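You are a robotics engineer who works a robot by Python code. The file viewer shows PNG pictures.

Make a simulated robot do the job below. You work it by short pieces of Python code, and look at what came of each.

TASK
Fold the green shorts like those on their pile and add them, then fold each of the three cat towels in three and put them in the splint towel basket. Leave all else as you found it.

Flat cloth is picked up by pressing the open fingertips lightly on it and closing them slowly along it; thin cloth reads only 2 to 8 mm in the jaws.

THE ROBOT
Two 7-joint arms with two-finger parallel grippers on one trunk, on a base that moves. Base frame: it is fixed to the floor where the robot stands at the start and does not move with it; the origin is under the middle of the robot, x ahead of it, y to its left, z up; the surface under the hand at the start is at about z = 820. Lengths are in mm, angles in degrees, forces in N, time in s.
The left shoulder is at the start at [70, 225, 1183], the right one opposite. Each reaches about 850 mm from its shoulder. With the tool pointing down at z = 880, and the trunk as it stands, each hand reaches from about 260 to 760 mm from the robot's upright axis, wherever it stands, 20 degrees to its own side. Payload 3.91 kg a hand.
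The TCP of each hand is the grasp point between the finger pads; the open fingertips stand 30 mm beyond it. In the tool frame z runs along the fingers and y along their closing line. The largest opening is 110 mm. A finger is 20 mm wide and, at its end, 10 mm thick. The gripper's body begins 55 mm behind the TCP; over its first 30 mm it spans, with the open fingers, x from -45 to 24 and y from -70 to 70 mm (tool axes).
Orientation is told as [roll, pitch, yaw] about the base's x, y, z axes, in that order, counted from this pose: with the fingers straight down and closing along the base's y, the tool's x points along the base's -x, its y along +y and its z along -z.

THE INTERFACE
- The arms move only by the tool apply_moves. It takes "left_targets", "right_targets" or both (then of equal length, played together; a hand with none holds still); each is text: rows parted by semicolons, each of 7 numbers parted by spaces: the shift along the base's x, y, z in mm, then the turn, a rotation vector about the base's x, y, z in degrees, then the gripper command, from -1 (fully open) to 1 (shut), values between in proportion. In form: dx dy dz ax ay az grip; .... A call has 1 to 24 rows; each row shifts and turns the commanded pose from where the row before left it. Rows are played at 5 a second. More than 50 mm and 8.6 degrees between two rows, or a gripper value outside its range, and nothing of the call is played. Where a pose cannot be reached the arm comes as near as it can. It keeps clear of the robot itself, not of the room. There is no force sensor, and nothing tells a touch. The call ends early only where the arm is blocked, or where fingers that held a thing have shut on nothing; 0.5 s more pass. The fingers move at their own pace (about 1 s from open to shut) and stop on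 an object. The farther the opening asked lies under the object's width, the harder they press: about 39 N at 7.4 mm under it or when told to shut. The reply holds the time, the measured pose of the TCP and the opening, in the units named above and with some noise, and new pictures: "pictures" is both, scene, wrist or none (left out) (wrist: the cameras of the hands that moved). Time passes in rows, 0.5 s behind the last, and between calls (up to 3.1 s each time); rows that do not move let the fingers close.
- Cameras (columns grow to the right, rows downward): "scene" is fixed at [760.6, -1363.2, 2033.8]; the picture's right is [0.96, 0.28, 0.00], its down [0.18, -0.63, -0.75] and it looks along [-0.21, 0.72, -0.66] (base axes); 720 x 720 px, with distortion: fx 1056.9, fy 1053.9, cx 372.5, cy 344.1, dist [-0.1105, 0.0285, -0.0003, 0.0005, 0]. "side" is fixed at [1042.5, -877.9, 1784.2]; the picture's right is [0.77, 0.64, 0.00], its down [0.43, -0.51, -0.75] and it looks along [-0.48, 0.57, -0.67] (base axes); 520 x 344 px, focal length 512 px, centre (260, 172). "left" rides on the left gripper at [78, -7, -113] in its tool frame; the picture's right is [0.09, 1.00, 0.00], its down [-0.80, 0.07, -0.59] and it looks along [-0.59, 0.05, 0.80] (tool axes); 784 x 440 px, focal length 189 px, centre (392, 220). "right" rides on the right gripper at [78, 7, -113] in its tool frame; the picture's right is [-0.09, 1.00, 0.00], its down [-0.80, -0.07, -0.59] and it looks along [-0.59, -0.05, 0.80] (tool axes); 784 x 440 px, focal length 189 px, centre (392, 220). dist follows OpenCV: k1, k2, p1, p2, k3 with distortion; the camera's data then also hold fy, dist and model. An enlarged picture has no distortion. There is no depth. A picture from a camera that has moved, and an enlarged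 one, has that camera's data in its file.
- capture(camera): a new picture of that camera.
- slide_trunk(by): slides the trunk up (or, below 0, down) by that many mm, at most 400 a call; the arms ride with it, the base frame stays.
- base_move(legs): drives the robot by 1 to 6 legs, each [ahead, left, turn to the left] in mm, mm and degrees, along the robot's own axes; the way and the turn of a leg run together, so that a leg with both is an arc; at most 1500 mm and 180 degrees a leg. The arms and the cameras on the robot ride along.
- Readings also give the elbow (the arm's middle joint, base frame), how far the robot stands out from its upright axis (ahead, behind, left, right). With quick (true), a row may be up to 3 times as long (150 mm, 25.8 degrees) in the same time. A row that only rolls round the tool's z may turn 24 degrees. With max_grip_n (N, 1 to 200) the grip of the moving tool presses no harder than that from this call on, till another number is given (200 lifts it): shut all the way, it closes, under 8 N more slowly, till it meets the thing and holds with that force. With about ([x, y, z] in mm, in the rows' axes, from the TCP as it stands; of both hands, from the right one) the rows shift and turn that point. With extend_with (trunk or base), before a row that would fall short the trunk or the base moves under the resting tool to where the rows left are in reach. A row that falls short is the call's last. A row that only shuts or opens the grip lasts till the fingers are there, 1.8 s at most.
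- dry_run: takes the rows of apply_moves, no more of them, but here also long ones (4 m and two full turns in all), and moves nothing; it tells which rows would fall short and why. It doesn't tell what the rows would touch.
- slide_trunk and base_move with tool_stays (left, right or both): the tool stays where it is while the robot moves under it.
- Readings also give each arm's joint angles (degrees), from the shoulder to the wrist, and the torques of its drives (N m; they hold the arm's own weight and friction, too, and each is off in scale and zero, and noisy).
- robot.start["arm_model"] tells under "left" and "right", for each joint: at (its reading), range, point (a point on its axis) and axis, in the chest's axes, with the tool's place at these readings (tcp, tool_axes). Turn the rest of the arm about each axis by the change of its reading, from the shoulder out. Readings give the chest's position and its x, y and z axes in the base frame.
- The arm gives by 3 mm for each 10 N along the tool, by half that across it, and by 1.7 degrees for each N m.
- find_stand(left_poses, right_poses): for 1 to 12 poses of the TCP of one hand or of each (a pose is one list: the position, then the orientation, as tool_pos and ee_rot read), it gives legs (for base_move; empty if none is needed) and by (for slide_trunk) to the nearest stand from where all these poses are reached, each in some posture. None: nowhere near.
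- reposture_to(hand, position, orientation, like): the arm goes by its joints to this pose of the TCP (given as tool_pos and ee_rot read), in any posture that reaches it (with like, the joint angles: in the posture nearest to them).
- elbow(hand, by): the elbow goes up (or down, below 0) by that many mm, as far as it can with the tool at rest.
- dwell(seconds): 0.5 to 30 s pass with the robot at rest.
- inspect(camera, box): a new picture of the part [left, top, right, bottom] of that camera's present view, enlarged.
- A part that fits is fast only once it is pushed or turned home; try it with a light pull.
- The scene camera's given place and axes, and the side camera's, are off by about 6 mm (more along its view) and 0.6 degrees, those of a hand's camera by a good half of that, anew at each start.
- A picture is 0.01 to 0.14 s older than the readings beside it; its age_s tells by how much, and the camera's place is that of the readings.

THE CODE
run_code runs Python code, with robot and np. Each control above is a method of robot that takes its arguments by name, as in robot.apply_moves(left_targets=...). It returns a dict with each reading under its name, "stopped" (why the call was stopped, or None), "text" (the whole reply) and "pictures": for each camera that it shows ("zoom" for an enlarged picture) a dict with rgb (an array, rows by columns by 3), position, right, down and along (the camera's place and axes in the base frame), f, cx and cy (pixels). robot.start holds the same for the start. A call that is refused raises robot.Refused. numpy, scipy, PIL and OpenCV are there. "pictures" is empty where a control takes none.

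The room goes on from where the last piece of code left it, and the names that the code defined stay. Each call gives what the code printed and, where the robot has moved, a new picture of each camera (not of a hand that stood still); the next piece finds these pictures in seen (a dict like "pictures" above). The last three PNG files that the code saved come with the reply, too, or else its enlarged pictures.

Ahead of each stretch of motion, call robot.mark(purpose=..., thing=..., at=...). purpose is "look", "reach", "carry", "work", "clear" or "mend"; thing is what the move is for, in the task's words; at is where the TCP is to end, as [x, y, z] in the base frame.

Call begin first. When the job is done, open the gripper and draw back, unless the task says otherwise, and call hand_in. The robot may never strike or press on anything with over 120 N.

Request:
begin()

```text
The code runs in /workdir/runs/start0.
time: 0.0
left_tool_pos: [407.9, 485.3, 1057.1]
left_ee_rot: [0.0, 0.0, 0.1]
left_finger_gap: 110.0
left_joint angles: [-6.5, 129.4, -2.1, 100.1, -71.7, 36.5, 107.9]
left_joint torques: [9.13, 11.81, 6.94, -5.08, 0.1, -0.02, 0.05]
left_elbow: [112.0, 457.0, 1369.0]
right_tool_pos: [374.2, -31.8, 1062.3]
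right_ee_rot: [-0.1, 0.1, 0.0]
right_finger_gap: 110.0
right_joint angles: [161.0, 7.2, -135.2, 120.3, -27.6, 47.2, -158.9]
right_joint torques: [10.59, 3.82, 2.13, -6.09, 0.05, 0.07, -0.01]
right_elbow: [181.0, -249.0, 1461.0]
trunk travel left (down, up): [-678.0, 262.0]
robot x, y, heading: [0.9, -2.3, 0.1]
stands out: [460.0, 260.0, 560.0, 320.0]
chest position: [3.6, 2.2, 1182.4]
chest axes: [[1.0, 0.0, -0.003], [0.0, 1.0, -0.0018], [0.003, 0.0018, 1.0]]
at 0 s; pictures: scene, right, left, side
```

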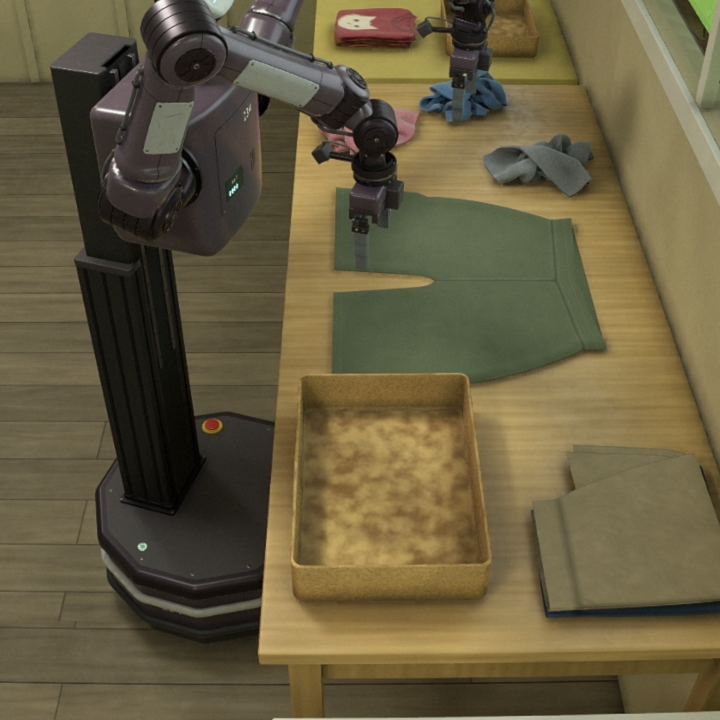

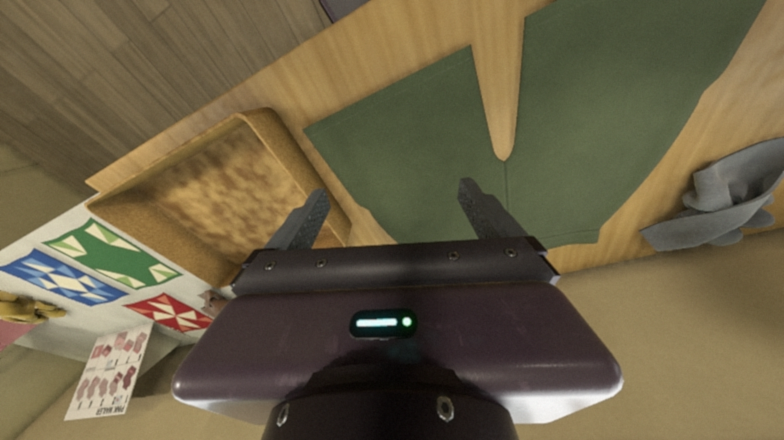

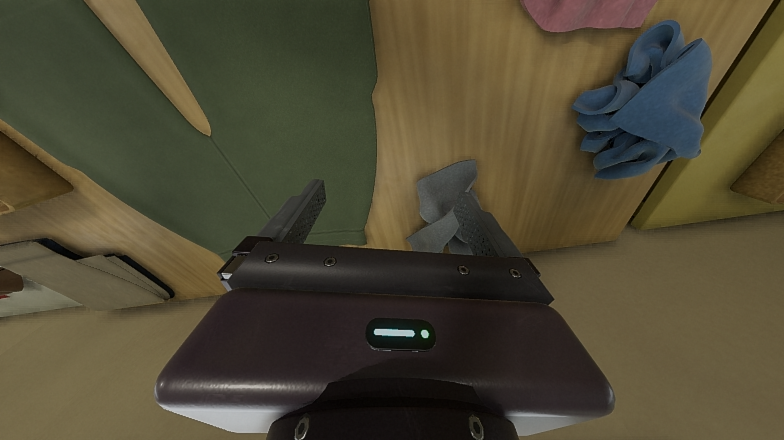

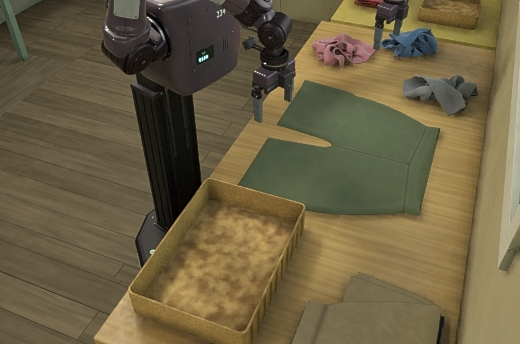

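```python
from PIL import Image
def sv(d,name):
    Image.fromarray(d['rgb']).save(name)
print(robot.start.keys())
print(robot.start['arm_model'])
r=robot.inspect(camera='scene',box=[300,0,600,200]); sv(r['pictures']['zoom'],'a.png')
r=robot.inspect(camera='scene',box=[500,420,720,640]); sv(r['pictures']['zoom'],'b.png')
r=robot.inspect(camera='side',box=[280,0,520,130]); sv(r['pictures']['zoom'],'c.png')
print({k:v for k,v in r['pictures']['zoom'].items() if k!='rgb'})
for k,p in robot.start['pictures'].items(): print(k,{a:v for a,v in p.items() if a!='rgb'})
```

```text
dict_keys(['stopped', 'text', 'time', 'left_tool_pos', 'left_ee_rot', 'left_finger_gap', 'left_joint angles', 'left_joint torques', 'left_elbow', 'right_tool_pos', 'right_ee_rot', 'right_finger_gap', 'right_joint angles', 'right_joint torques', 'right_elbow', 'trunk travel left (down, up)', 'robot x, y, heading', 'stands out', 'chest position', 'chest axes', 'pictures', 'arm_model'])
{'left': {'at': [-6.55, 129.42, -2.11, 100.07, -71.69, 36.49, 107.86], 'range': [[-66.0, 170.0], [-23.0, 147.0], [-147.0, 147.0], [2.0, 144.0], [-84.0, 84.0], [-115.0, 115.0], [-172.0, 172.0]], 'point': [[66.4, 152.8, 0.7], [66.4, 222.8, 0.8], [72.8, 292.3, 57.7], [107.4, 454.7, 187.8], [386.5, 438.1, 129.2], [400.5, 480.8, 69.1], [400.8, 481.0, 14.1]], 'axis': [[0.0, -1.0, -0.0018], [0.9938, 0.0002, -0.111], [-0.0705, -0.7713, -0.6325], [-0.1222, 0.636, -0.7619], [-0.2426, -0.7636, -0.5984], [-0.9521, 0.3059, -0.0043], [-0.0056, -0.0032, 1.0]], 'slides': [False, False, False, False, False, False, False], 'tcp': [401.5, 481.4, -120.9], 'tool_axes': [[-1.0, -0.0009, -0.0056], [-0.0009, 1.0, 0.0032], [0.0056, 0.0032, -1.0]]}, 'right': {'at': [160.99, 7.2, -135.21, 120.32, -27.56, 47.22, -158.86], 'range': [[-66.0, 170.0], [-23.0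, 147.0], [-147.0, 147.0], [2.0, 144.0], [-84.0, 84.0], [-115.0, 115.0], [-172.0, 172.0]], 'point': [[66.4, -157.2, 0.1], [66.4, -227.2, 0.0], [95.3, -238.6, 84.5], [176.6, -251.3, 278.7], [315.3, -56.1, 122.9], [366.9, -36.1, 72.2], [367.1, -36.0, 17.2]], 'axis': [[0.0, -1.0, -0.0018], [0.9464, 0.0006, -0.3229], [0.3204, -0.1271, 0.9387], [-0.638, 0.7035, 0.313], [0.63, 0.2433, 0.7375], [-0.3608, 0.9326, 0.0006], [0.0047, 0.0025, -1.0]], 'slides': [False, False, False, False, False, False, False], 'tcp': [367.8, -35.7, -117.8], 'tool_axes': [[-1.0, -0.0002, -0.0047], [-0.0002, 1.0, 0.0025], [0.0047, 0.0025, -1.0]]}}
{'position': array([1042.5, -877.9, 1784.2]), 'right': array([0.7664, 0.6424, 0.    ]), 'down': array([ 0.4275, -0.51  , -0.7464]), 'along': array([-0.4795,  0.572 , -0.6655]), 'f': 1108.8, 'cx': -43.3, 'cy': 372.7, 'age_s': 0.043}
scene {'position': array([  760.6, -1363.2,  2033.8]), 'right': array([0.9602, 0.2794, 0.    ]), 'down': array([ 0.1841, -0.6325, -0.7523]), 'along': array([-0.2102,  0.7224, -0.6588]), 'f': 1056.9, 'cx': 372.5, 'cy': 344.1, 'fy': 1053.9, 'dist': array([-0.1105,  0.0285, -0.0003,  0.0005,  0.    ]), 'model': 'radial', 'age_s': 0.042}
right {'position': array([ 295.9,  -24.6, 1173.9]), 'right': array([ 8.980e-02,  9.959e-01, -2.000e-04]), 'down': array([ 0.802 , -0.0722,  0.593 ]), 'along': array([ 0.5906, -0.0535, -0.8053]), 'f': 189.2, 'cx': 392.0, 'cy': 220.0, 'age_s': 0.038}
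left {'position': array([ 328.9,  478.8, 1170.6]), 'right': array([-8.700e-02,  9.962e-01,  7.000e-04]), 'down': array([0.8016, 0.0695, 0.5938]), 'along': array([ 0.5915,  0.0523, -0.8046]), 'f': 189.2, 'cx': 392.0, 'cy': 220.0, 'age_s': 0.045}
side {'position': array([1042.5, -877.9, 1784.2]), 'right': array([0.7664, 0.6424, 0.    ]), 'down': array([ 0.4275, -0.51  , -0.7464]), 'along': array([-0.4795,  0.572 , -0.6655]), 'f': 511.8, 'cx': 260.0, 'cy': 172.0, 'age_s': 0.043}
at 0 s; pictures: a.png, b.png, c.png
```

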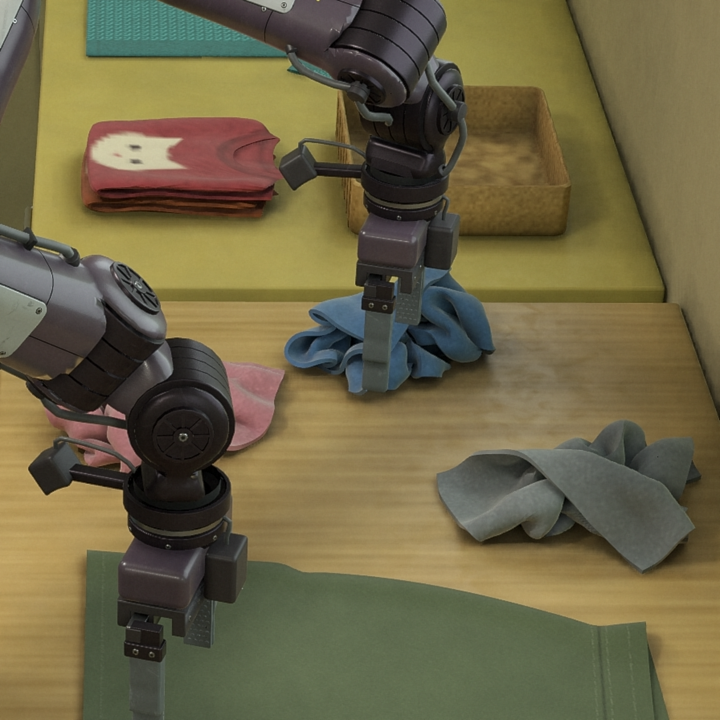

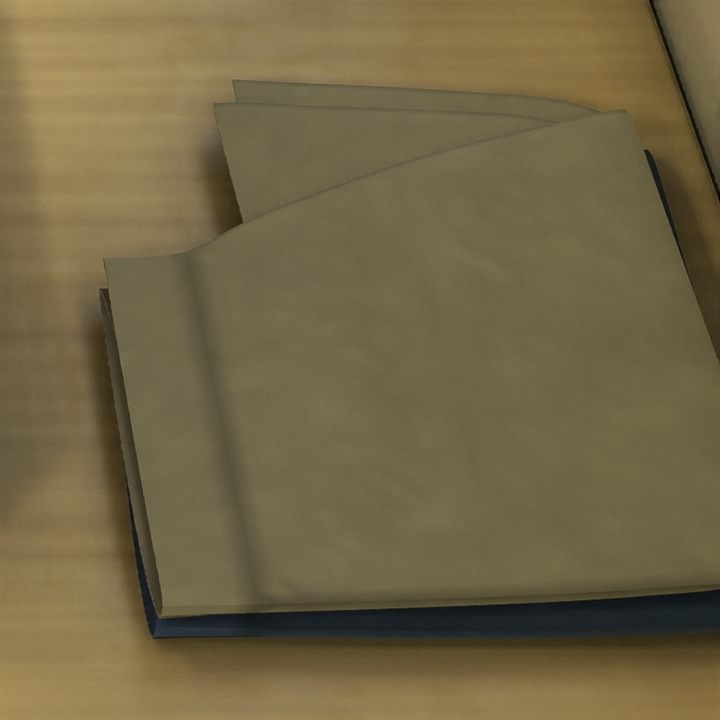

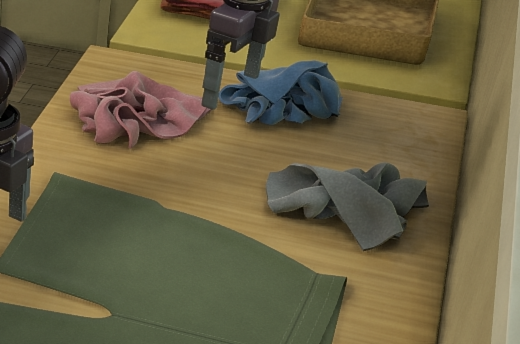

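```python
r=robot.inspect(camera='side',box=[110,160,340,344]); sv(r['pictures']['zoom'],'a.png')
r=robot.inspect(camera='side',box=[390,0,510,60]); sv(r['pictures']['zoom'],'b.png')
r=robot.inspect(camera='side',box=[280,240,480,344]); sv(r['pictures']['zoom'],'c.png')
```

```text
at 0 s; pictures: a.png, b.png, c.png
```

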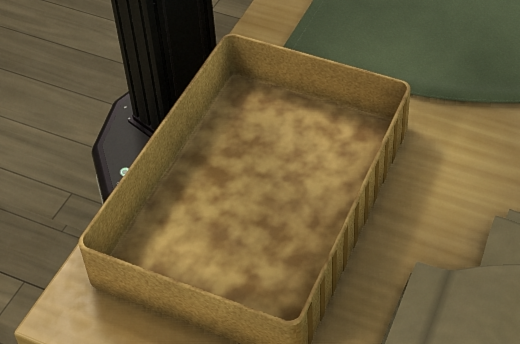

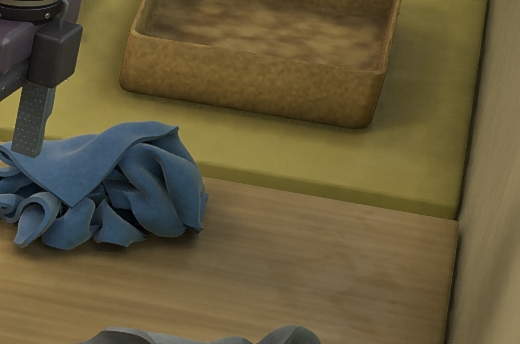

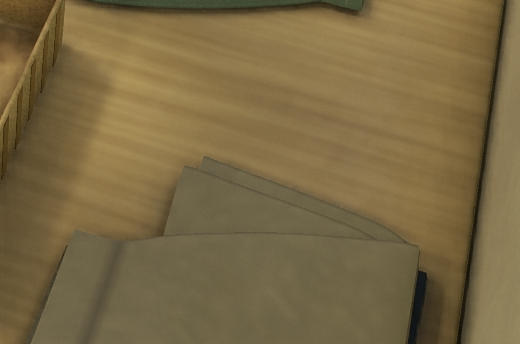

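```python
r=robot.inspect(camera='scene',box=[270,350,530,610]); sv(r['pictures']['zoom'],'a.png')
r=robot.inspect(camera='left',box=[0,200,220,330]); sv(r['pictures']['zoom'],'b.png')
r=robot.inspect(camera='scene',box=[430,0,560,80]); sv(r['pictures']['zoom'],'c.png')
```

```text
at 0 s; pictures: a.png, b.png, c.png
```

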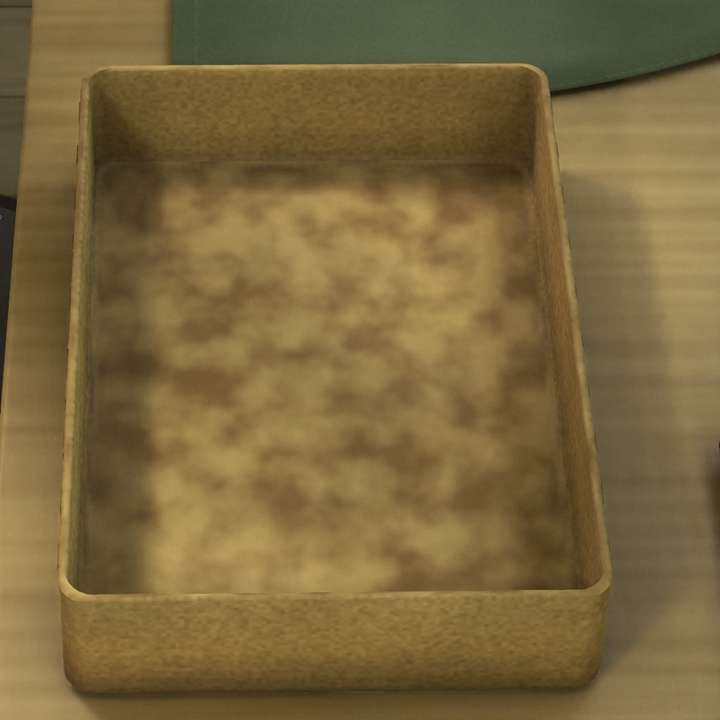

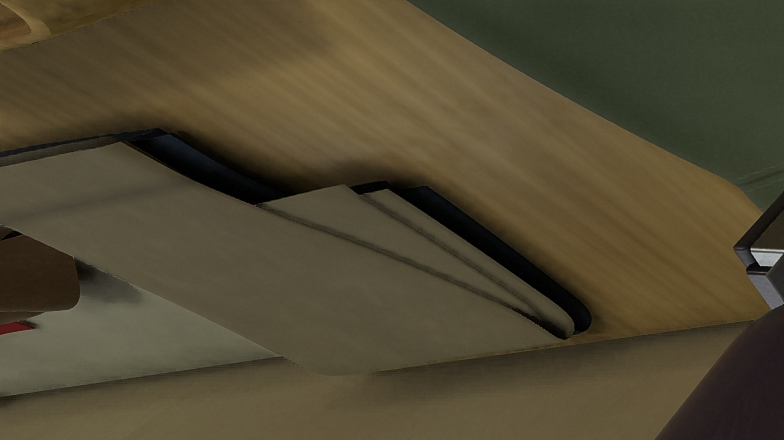

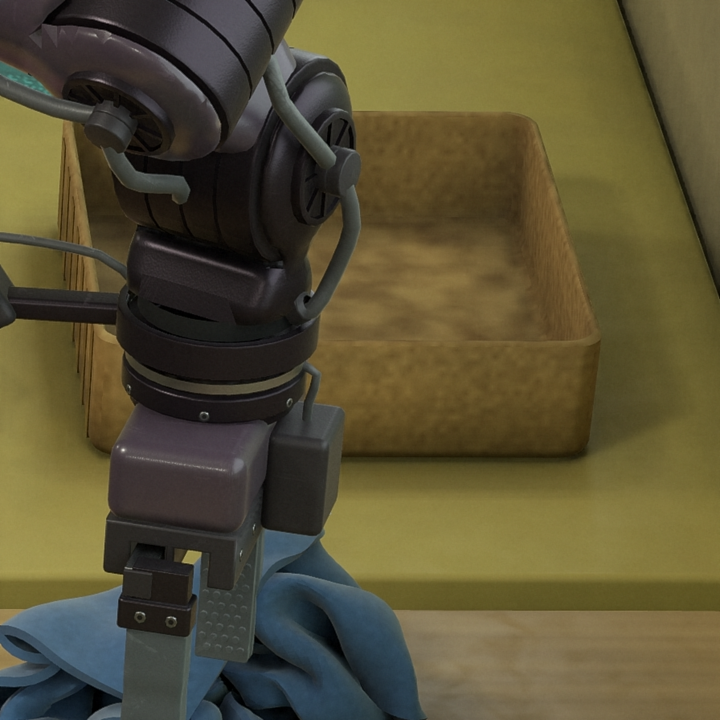

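```python
import cv2
from PIL import ImageDraw
def proj(c,P):
    P=np.asarray(P,float); d=P-np.array(c['position'])
    x=d@np.array(c['right']); y=d@np.array(c['down']); z=d@np.array(c['along'])
    z=np.where(z<1e-3,1e-3,z)
    x=x/z; y=y/z
    if c.get('dist') is not None:
        k1,k2,p1,p2,k3=c['dist']; r2=x*x+y*y; s=1+k1*r2+k2*r2**2+k3*r2**3
        x,y=x*s+2*p1*x*y+p2*(r2+2*x*x), y*s+p1*(r2+2*y*y)+2*p2*x*y
    return np.stack([c['f']*x+c['cx'],c.get('fy',c['f'])*y+c['cy']],-1)
def ray(c,u,v):
    x=(u-c['cx'])/c['f']; y=(v-c['cy'])/c.get('fy',c['f'])
    if c.get('dist') is not None:
        K=np.array([[1,0,0],[0,1,0],[0,0,1.]])
        x,y=cv2.undistortPoints(np.array([[[x,y]]],float),K,np.array(c['dist'],float)).ravel()
    d=x*np.array(c['right'])+y*np.array(c['down'])+np.array(c['along'])
    return np.array(c['position'],float),d/np.linalg.norm(d)
def bp(c,u,v,z=820):
    o,d=ray(c,u,v); return o+d*(z-o[2])/d[2]
def tri(obs):
    A=np.zeros((3,3));b=np.zeros(3);R=[]
    for c,u,v in obs:
        o,d=ray(c,u,v); M=np.eye(3)-np.outer(d,d); A+=M;b+=M@o;R.append((o,M))
    p=np.linalg.solve(A,b); return p,[round(float(np.linalg.norm(M@(p-o))),1) for o,M in R]
def ortho(c,xr=(200,1000),yr=(-900,900),z=820,s=0.6,grid=100,name=None,gain=1.0):
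    # picture: up = +x, left = +y
    W=int((yr[1]-yr[0])*s);H=int((xr[1]-xr[0])*s)
    Y,X=np.meshgrid(yr[1]-(np.arange(W)+.5)/s,xr[1]-(np.arange(H)+.5)/s)
    uv=proj(c,np.stack([X,Y,np.full_like(X,z)],-1)).astype(np.float32)
    im=cv2.remap(np.ascontiguousarray(c['rgb']),uv[...,0],uv[...,1],cv2.INTER_CUBIC)
    im=np.clip(im*gain,0,255).astype(np.uint8)
    I=Image.fromarray(im)
    if grid:
        D=ImageDraw.Draw(I,'RGBA')
        for x in range(int(np.ceil(xr[0]/grid))*grid,int(xr[1])+1,grid):
            D.line([(0,(xr[1]-x)*s),(W,(xr[1]-x)*s)],fill=(255,255,255,60)); D.text((2,(xr[1]-x)*s),str(x),fill=(255,255,0,255))
        for y in range(int(np.ceil(yr[0]/grid))*grid,int(yr[1])+1,grid):
            D.line([((yr[1]-y)*s,0),((yr[1]-y)*s,H)],fill=(255,255,255,60)); D.text(((yr[1]-y)*s+2,2),str(y),fill=(255,255,0,255))
    if name: I.save(name)
    return I
S0=robot.start['pictures']
ortho(S0['scene'],xr=(150,1100),yr=(-900,1200),s=0.7,name='a.png')
ortho(S0['side'],xr=(150,1100),yr=(-900,1200),s=0.7,name='b.png')
ortho(S0['left'],xr=(150,1100),yr=(-900,1200),s=0.7,name='c.png',gain=1.3)
```

```text
at 0 s; pictures: a.png, b.png, c.png
```

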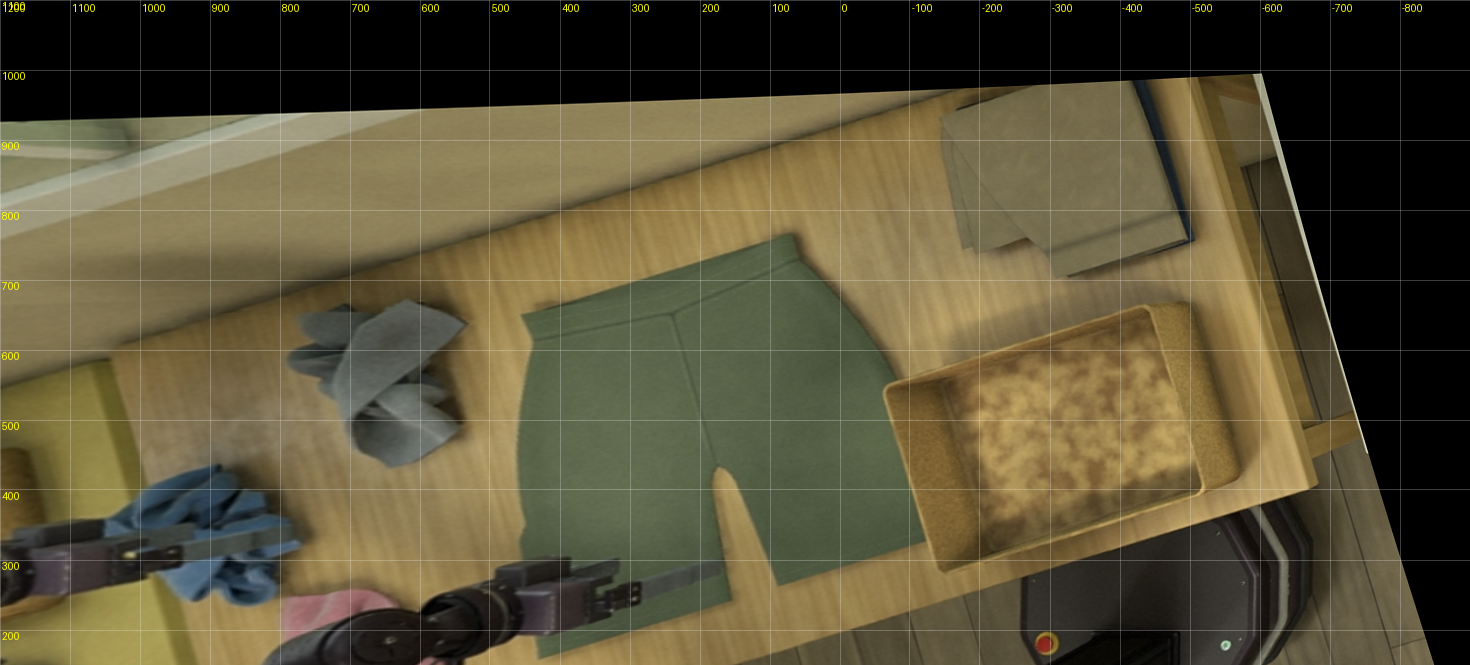

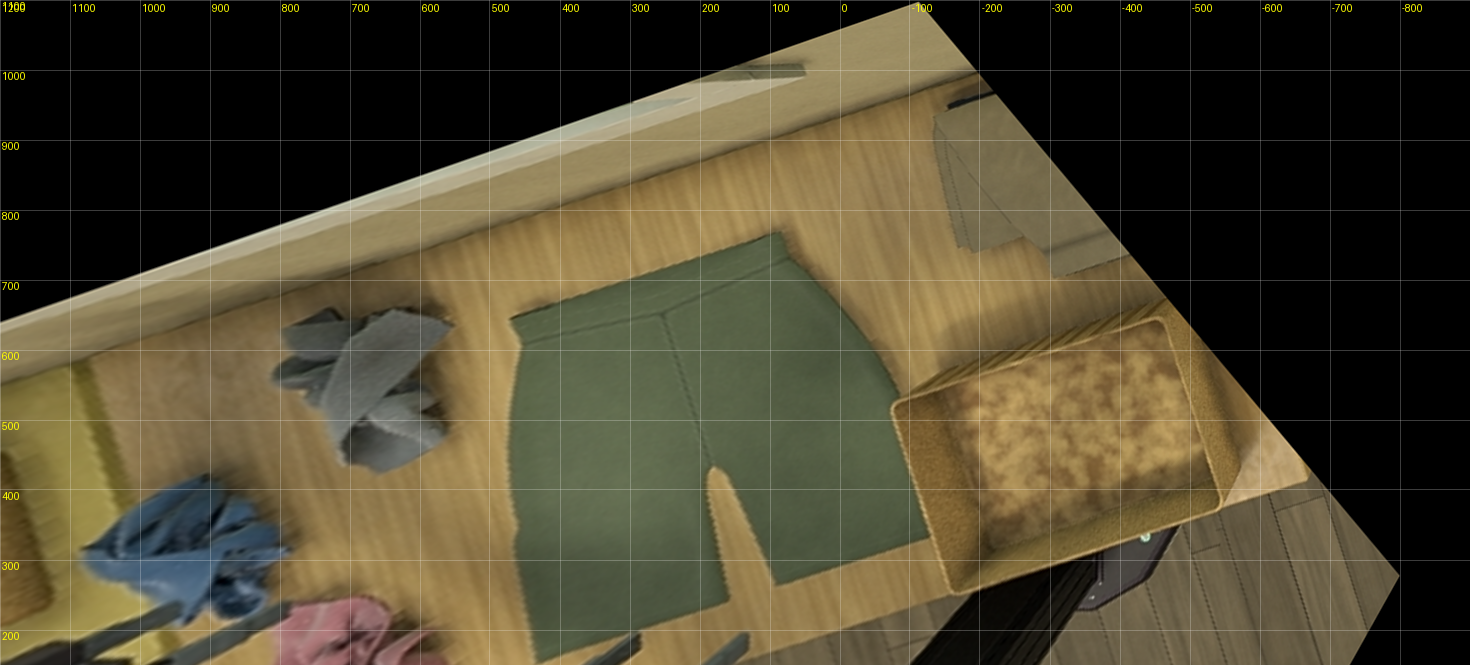

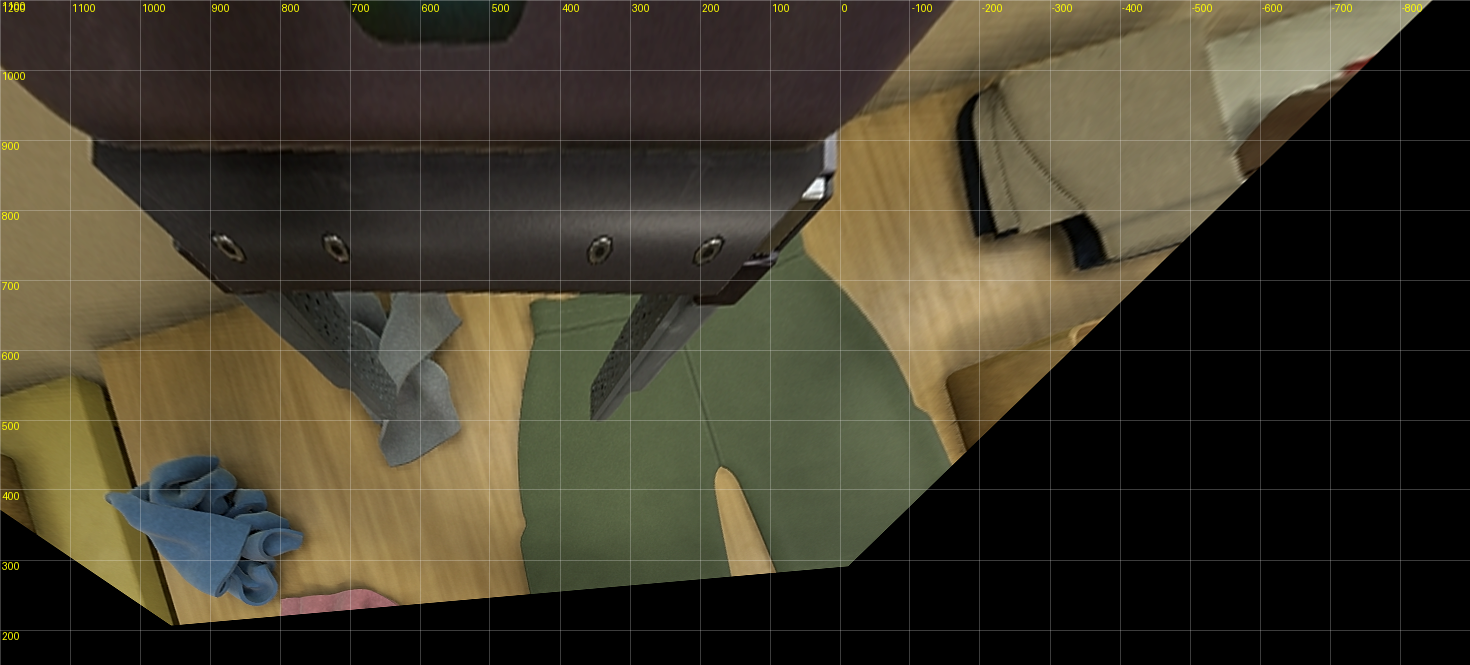

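```python
sc=S0['scene']; sd=S0['side']
# table edges
pts=[bp(sc,259,655),bp(sc,300,110),bp(sc,580,86),bp(sc,717,440),bp(sc,715,650)]
for p in pts: print(p.round())
d=pts[1]-pts[0]; print(np.degrees(np.arctan2(-d[0],d[1])))
d=pts[2]-pts[3]; print(np.degrees(np.arctan2(-d[0],d[1])))
TH=np.radians(17.0)
def Rz(a): 
    c,s=np.cos(a),np.sin(a); return np.array([[c,-s,0],[s,c,0],[0,0,1.]])
RT=Rz(TH)
def T2B(p): return np.asarray(p,float)@RT.T
def B2T(p): return np.asarray(p,float)@RT
def camT(c):
    d=dict(c)
    for k in ('position','right','down','along'): d[k]=B2T(np.array(c[k],float))
    return d
z1=robot.inspect(camera='scene',box=[500,420,720,640])['pictures']['zoom']
ortho(camT(z1),xr=(540,920),yr=(-760,-340),z=845,s=2,grid=50,name='a.png',gain=1.3)
z2=robot.inspect(camera='scene',box=[310,130,630,450])['pictures']['zoom']
ortho(camT(z2),xr=(180,900),yr=(-320,420),z=822,s=1.3,grid=50,name='b.png',gain=1.2)
z3=robot.inspect(camera='side',box=[220,65,460,225])['pictures']['zoom']
ortho(camT(z3),xr=(180,900),yr=(-320,420),z=822,s=1.3,grid=50,name='c.png',gain=1.2)
```

```text
[ 404. -671.  820.]
[-25. 726. 820.]
[ 593. 1036.  820.]
[ 967. -102.  820.]
[ 984. -500.  820.]
17.06636651971684
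18.167914972254863
at 0 s; pictures: a.png, b.png, c.png
```

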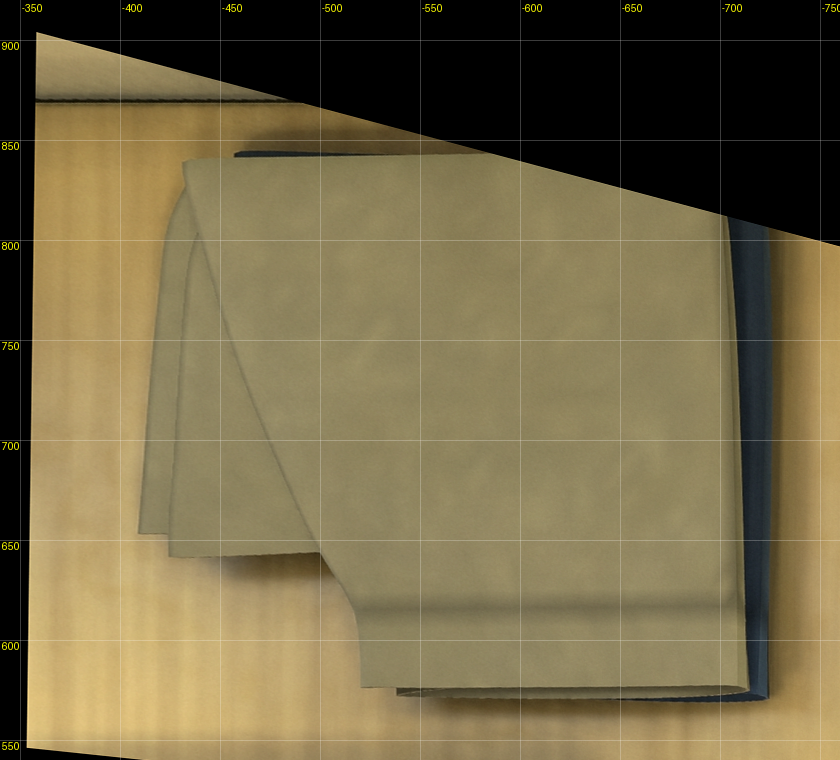

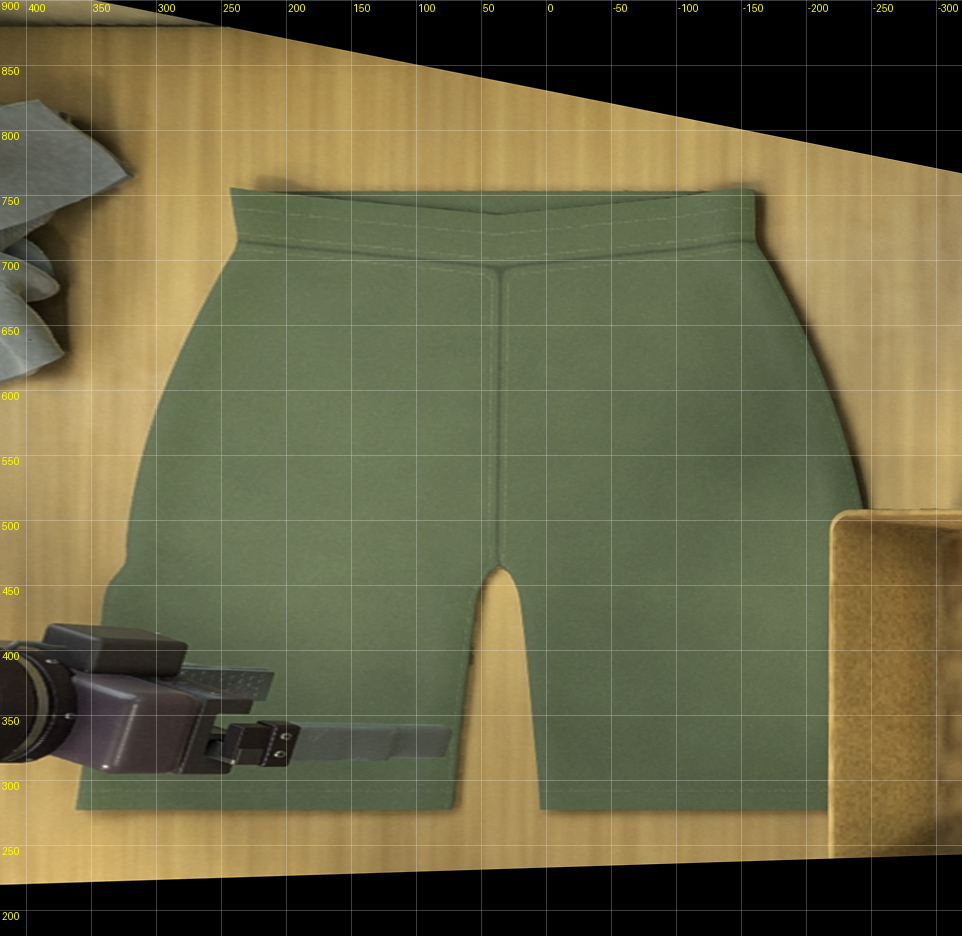

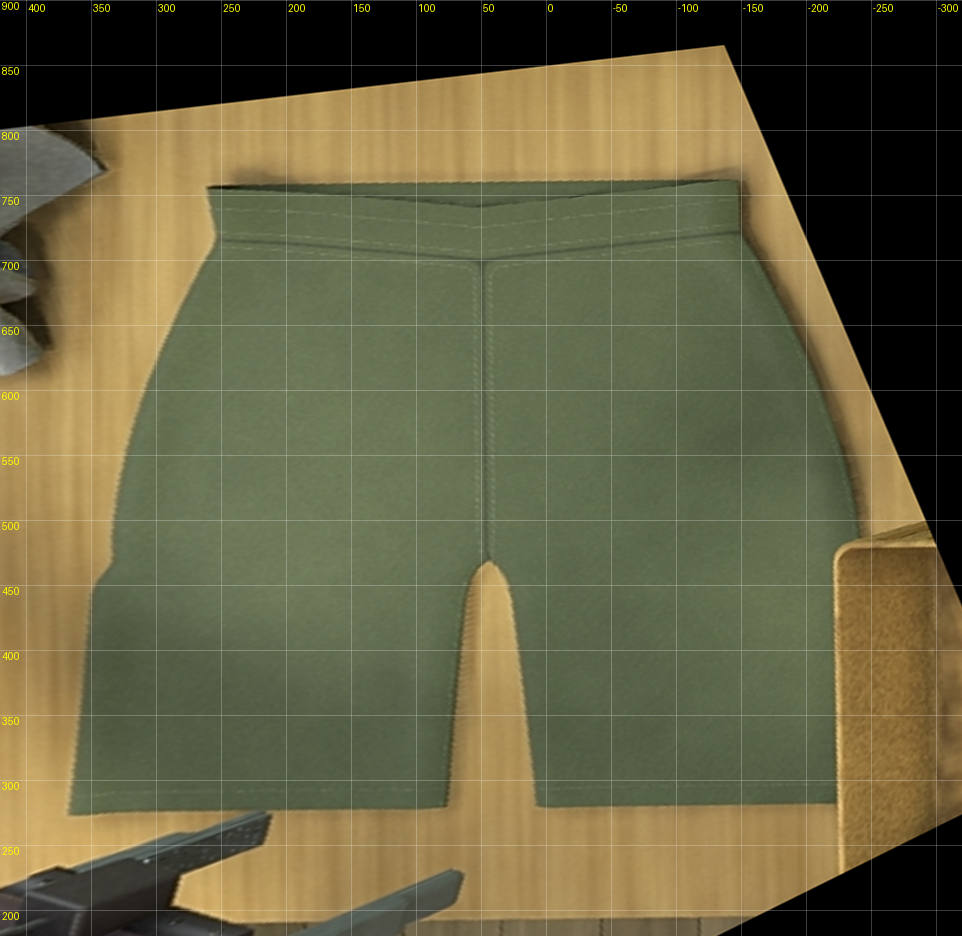

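```python
zr=robot.inspect(camera='right',box=[220,0,660,250])['pictures']['zoom']
sv(zr,'a.png')
ortho(camT(zr),xr=(180,900),yr=(-420,420),z=822,s=1.3,grid=50,name='b.png',gain=1.2)
zl=robot.inspect(camera='left',box=[0,0,440,250])['pictures']['zoom']
ortho(camT(zl),xr=(180,900),yr=(-420,420),z=822,s=1.3,grid=50,name='c.png',gain=1.5)
```

```text
at 0 s; pictures: a.png, b.png, c.png
```

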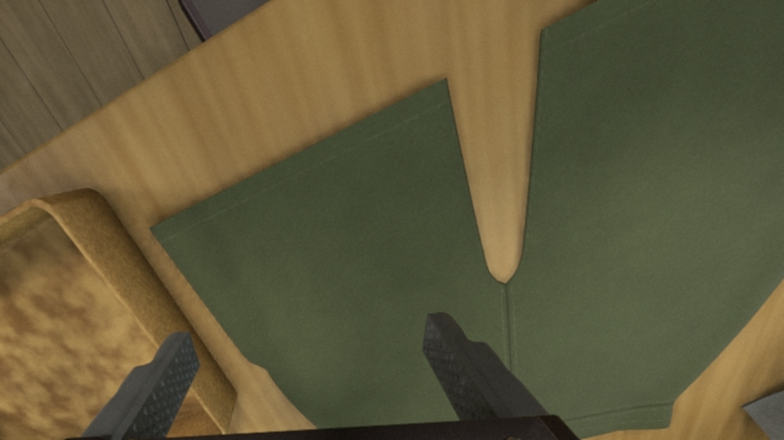

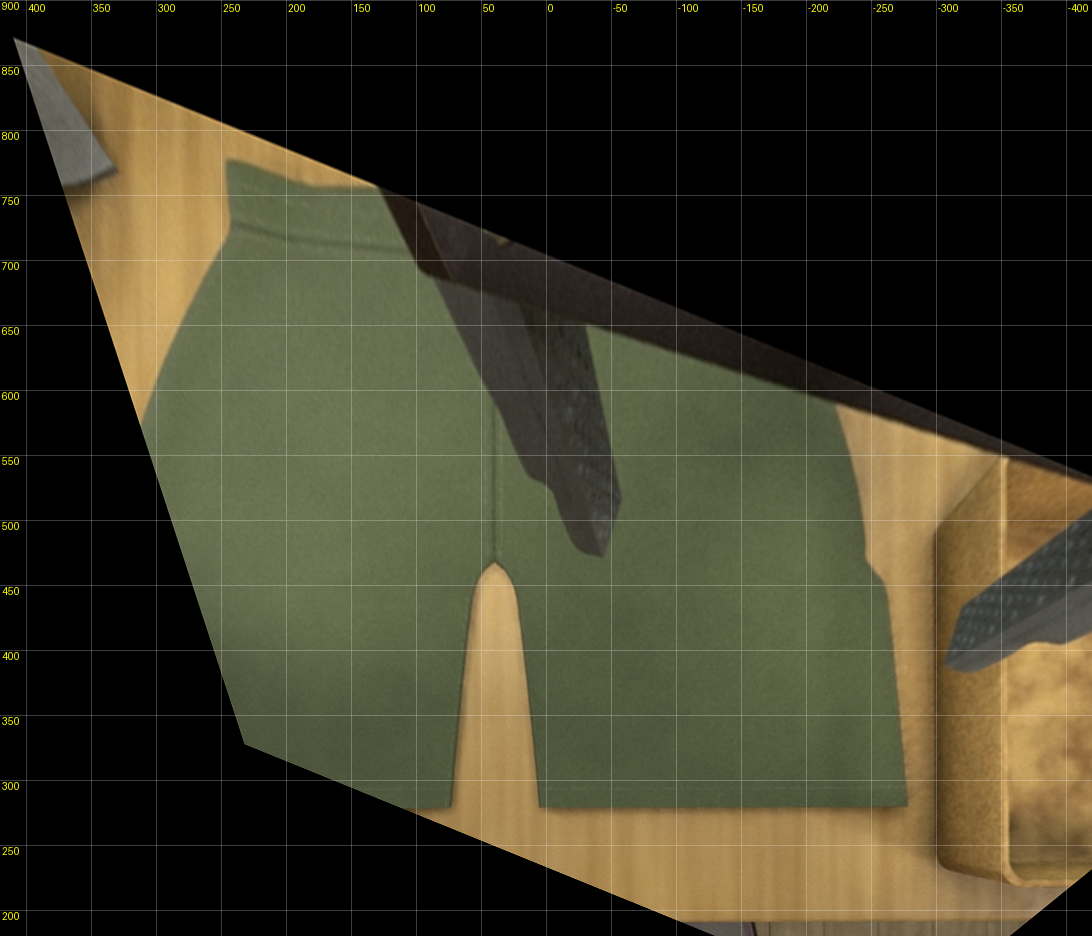

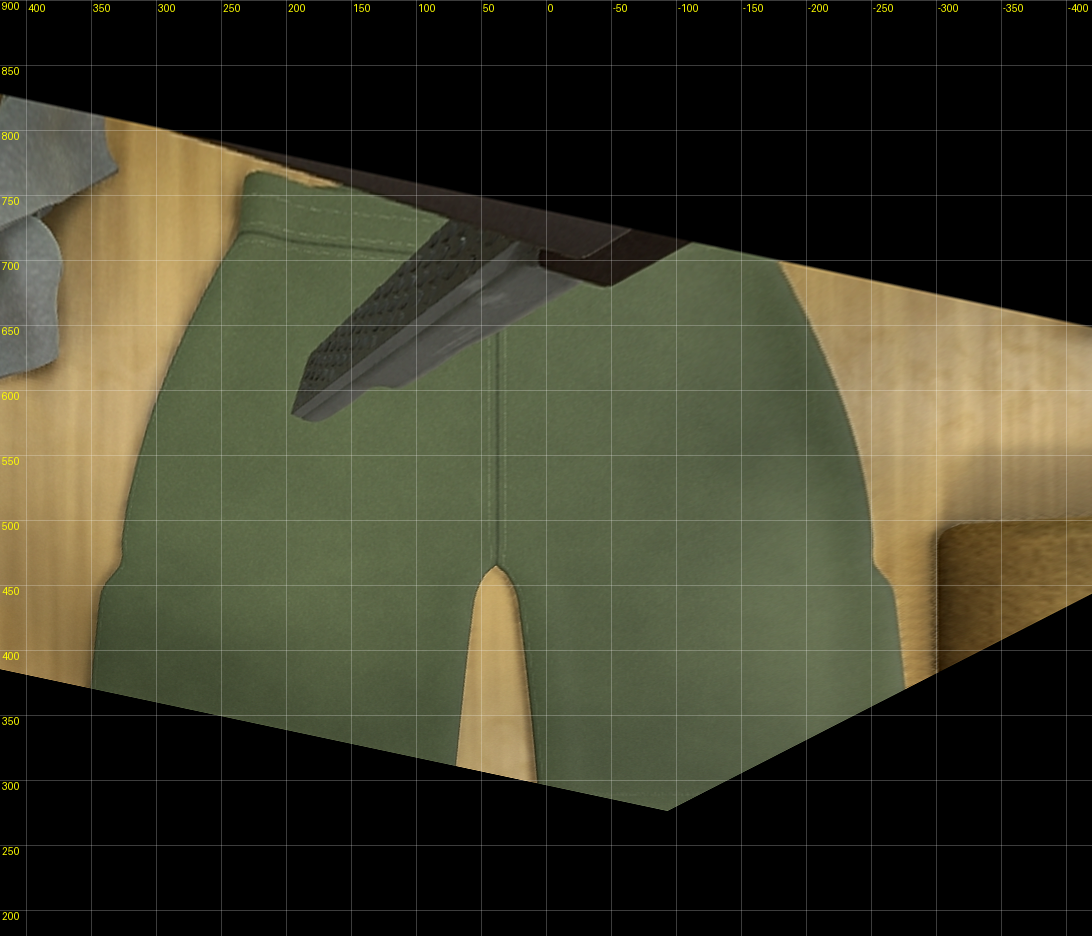

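```python
import time
from scipy.spatial.transform import Rotation as Ro, Slerp
R0=np.diag([-1.,1,-1])
def rpy2R(r): return Ro.from_euler('xyz',r,degrees=True).as_matrix()@R0
def R2rpy(R): return Ro.from_matrix(R@R0).as_euler('xyz',degrees=True)
def rv(v): return Ro.from_rotvec(np.radians(np.array(v,float))).as_matrix()
def ori(yaw=0,lu=0,lv=0):
    # table frame orientation: yaw about z, then the body leans toward (+u by lu, +v by lv) degrees
    return rv([-lv,lu,0])@Rz(np.radians(yaw))@R0
def tip2tcp(p,R): return np.array(p,float)-30*R[:,2]
def PB(p,R): return list(np.round(T2B(p),1))+list(np.round(R2rpy(RT@R),1))
def P(tip,yaw=0,lu=0,lv=0):
    R=ori(yaw,lu,lv); return tip2tcp(tip,R),R
t=time.time()
L=[PB(*P([715,-140,820],-90)),PB(*P([715,38,960],-90,0,20)),PB(*P([715,215,835],-90,0,40))]
Rr=[PB(*P([315,-255,820],-90)),PB(*P([315,38,1050],-90,0,20)),PB(*P([315,330,835],-90,0,40))]
for idx in ([0],[1],[2],[0,1],[1,2],[0,1,2]):
    r=robot.find_stand(left_poses=[[float(a) for a in L[i]] for i in idx],right_poses=[[float(a) for a in Rr[i]] for i in idx])
    print(idx,r['text'] if r else None,time.time()-t)
```

```text
[0] legs: [[150.0, -75.0, 0.0]]
by: 0.0 0.20730376243591309
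[1] legs: [[0.0, 225.0, 0.0], [0.0, 0.0, -15.0]]
by: 0.0 0.45078063011169434
[2] legs: [[0.0, 450.0, 0.0], [0.0, 0.0, -30.0]]
by: 200.0 0.710125207901001
[0, 1] legs: None
by: None 0.957843542098999
[1, 2] legs: [[0.0, 450.0, 0.0], [0.0, 0.0, -30.0]]
by: 200.0 1.1655759811401367
[0, 1, 2] legs: None
by: None 1.295591115951538
at 0 s; pictures: scene, side
```

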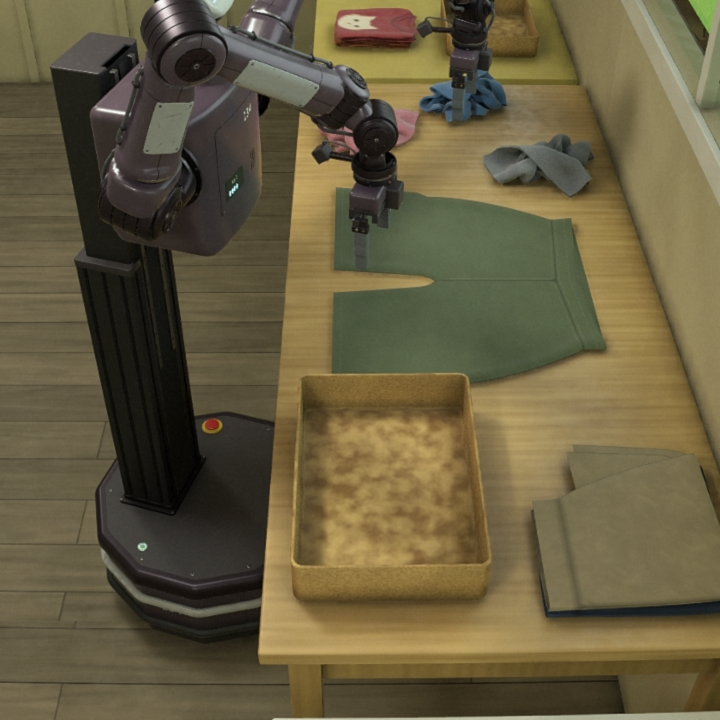

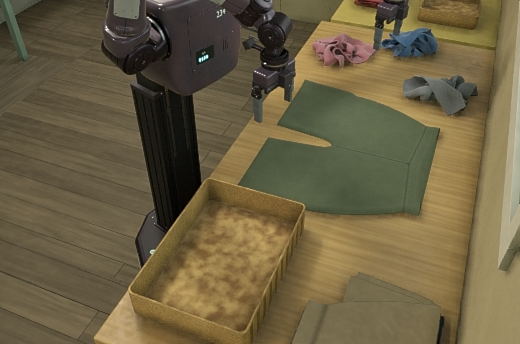

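```python
AM=robot.start['arm_model']
def fk(h,q):
    m=AM[h]; Rm=np.eye(3); t=np.zeros(3); pts=[];axs=[]
    for i in range(7):
        a=np.array(m['axis'][i]);a=a/np.linalg.norm(a); p=np.array(m['point'][i])
        pts.append(Rm@p+t); axs.append(Rm@a)
        Ri=Ro.from_rotvec(a*np.radians(q[i]-m['at'][i])).as_matrix()
        t=t+Rm@(p-Ri@p); Rm=Rm@Ri
    return Rm@np.array(m['tcp'])+t, Rm@np.array(m['tool_axes']).T, np.array(pts),np.array(axs)
ST=dict(robot.start)
CMD={}
def upd(r,sync=False):
    for k,v in r.items():
        if k not in('pictures','text'): ST[k]=v
    if sync: sync_cmd()
    return r
def meas(h): return B2T(ST[h+'_tool_pos']), RT.T@rpy2R(ST[h+'_ee_rot'])
def sync_cmd(hs=('left','right')):
    for h in hs: CMD[h]=meas(h)
sync_cmd(); GR={'left':-1.,'right':-1.}
def g(mm): return float(np.clip(1-2*mm/110,-1,1))
def mkrows(start,poses,grips):
    rows=[];p0,Ra=start
    for (p,R),gr in zip(poses,grips):
        d=T2B(p-p0); w=T2B(np.degrees(Ro.from_matrix(R@Ra.T).as_rotvec()))
        rows.append(' '.join('%.2f'%x for x in list(d)+list(w))+' %.3f'%gr); p0,Ra=p,R
    return '; '.join(rows)
def standT():
    x,y,hd=ST['robot x, y, heading']; p=B2T([x,y,0]); return p[0],p[1],hd-np.degrees(TH)
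def virt(pose,stand,dz=0):
    # pose as it would be relative to the robot at 'stand', put relative to the present stand
    u,v,ps=standT(); A=Rz(np.radians(ps-stand[2]))
    p,R=pose
    return A@(p-np.array([stand[0],stand[1],dz]))+np.array([u,v,0]),A@R
def dry(L=None,Rr=None):
    kw={}
    if L: kw['left_targets']=mkrows(CMD['left'],L,[GR['left']]*len(L))
    if Rr: kw['right_targets']=mkrows(CMD['right'],Rr,[GR['right']]*len(Rr))
    return robot.dry_run(**kw)
sA=(90,-20,-20)
L=[virt(P([715,-140,900],-90),sA),virt(P([715,-140,820],-90),sA),virt(P([715,-70,930],-90,0,10),sA)]
Rr=[virt(P([315,-255,950],-90),sA),virt(P([315,-255,820],-90),sA),virt(P([315,-70,1030],-90,0,10),sA)]
t=time.time(); r=dry(L,Rr); print(r['text'],time.time()-t); print(r.keys())
print(standT())
for h in AM: print(h,fk(h,[0]*7)[2].round(),fk(h,[0]*7)[3].round(2),fk(h,[0]*7)[0])
```

```text
left hand would fall short: row 1, 2, 3 (row 1: joint 1, 2 at its end (1 is at the shoulder); short by 148.0 mm and 22.0 degrees; another posture of the arm reaches the last pose; with extend_with the robot looks for a place from which the rows are in reach)
right hand would fall short: row 3 (row 3: the arm would meet the robot's body; short by 71.0 mm and 3.0 degrees; the last pose is in reach with the trunk moved by -50.0 mm; with extend_with the robot looks for a place from which the rows are in reach) 0.43575572967529297
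dict_keys(['stopped', 'text', 'left hand would fall short', 'right hand would fall short', 'pictures'])
(np.float64(0.18821935950443736), np.float64(-2.4626354729654443), np.float64(-16.9))
left [[  66.  153.    1.]
 [  66.  223.    1.]
 [  67.  223.  -89.]
 [  87.  223. -299.]
 [  68.  224. -584.]
 [  69.  224. -659.]
 [  69.  224. -714.]] [[ 0. -1. -0.]
 [ 1. -0.  0.]
 [-0. -0.  1.]
 [ 0. -1. -0.]
 [ 1.  0.  0.]
 [ 0. -1. -0.]
 [-0. -0.  1.]] [  69.02130324  224.40726588 -849.25406362]
right [[  66. -157.    0.]
 [  66. -227.   -0.]
 [  67. -227.  -90.]
 [  87. -227. -300.]
 [  68. -226. -585.]
 [  68. -226. -660.]
 [  69. -226. -715.]] [[ 0. -1. -0.]
 [-1.  0. -0.]
 [ 0.  0. -1.]
 [-0. -1. -0.]
 [-1. -0. -0.]
 [ 0. -1. -0.]
 [ 0.  0. -1.]] [  69.02346511 -225.79210777 -850.0760977 ]
at 0 s; pictures: scene, side
```

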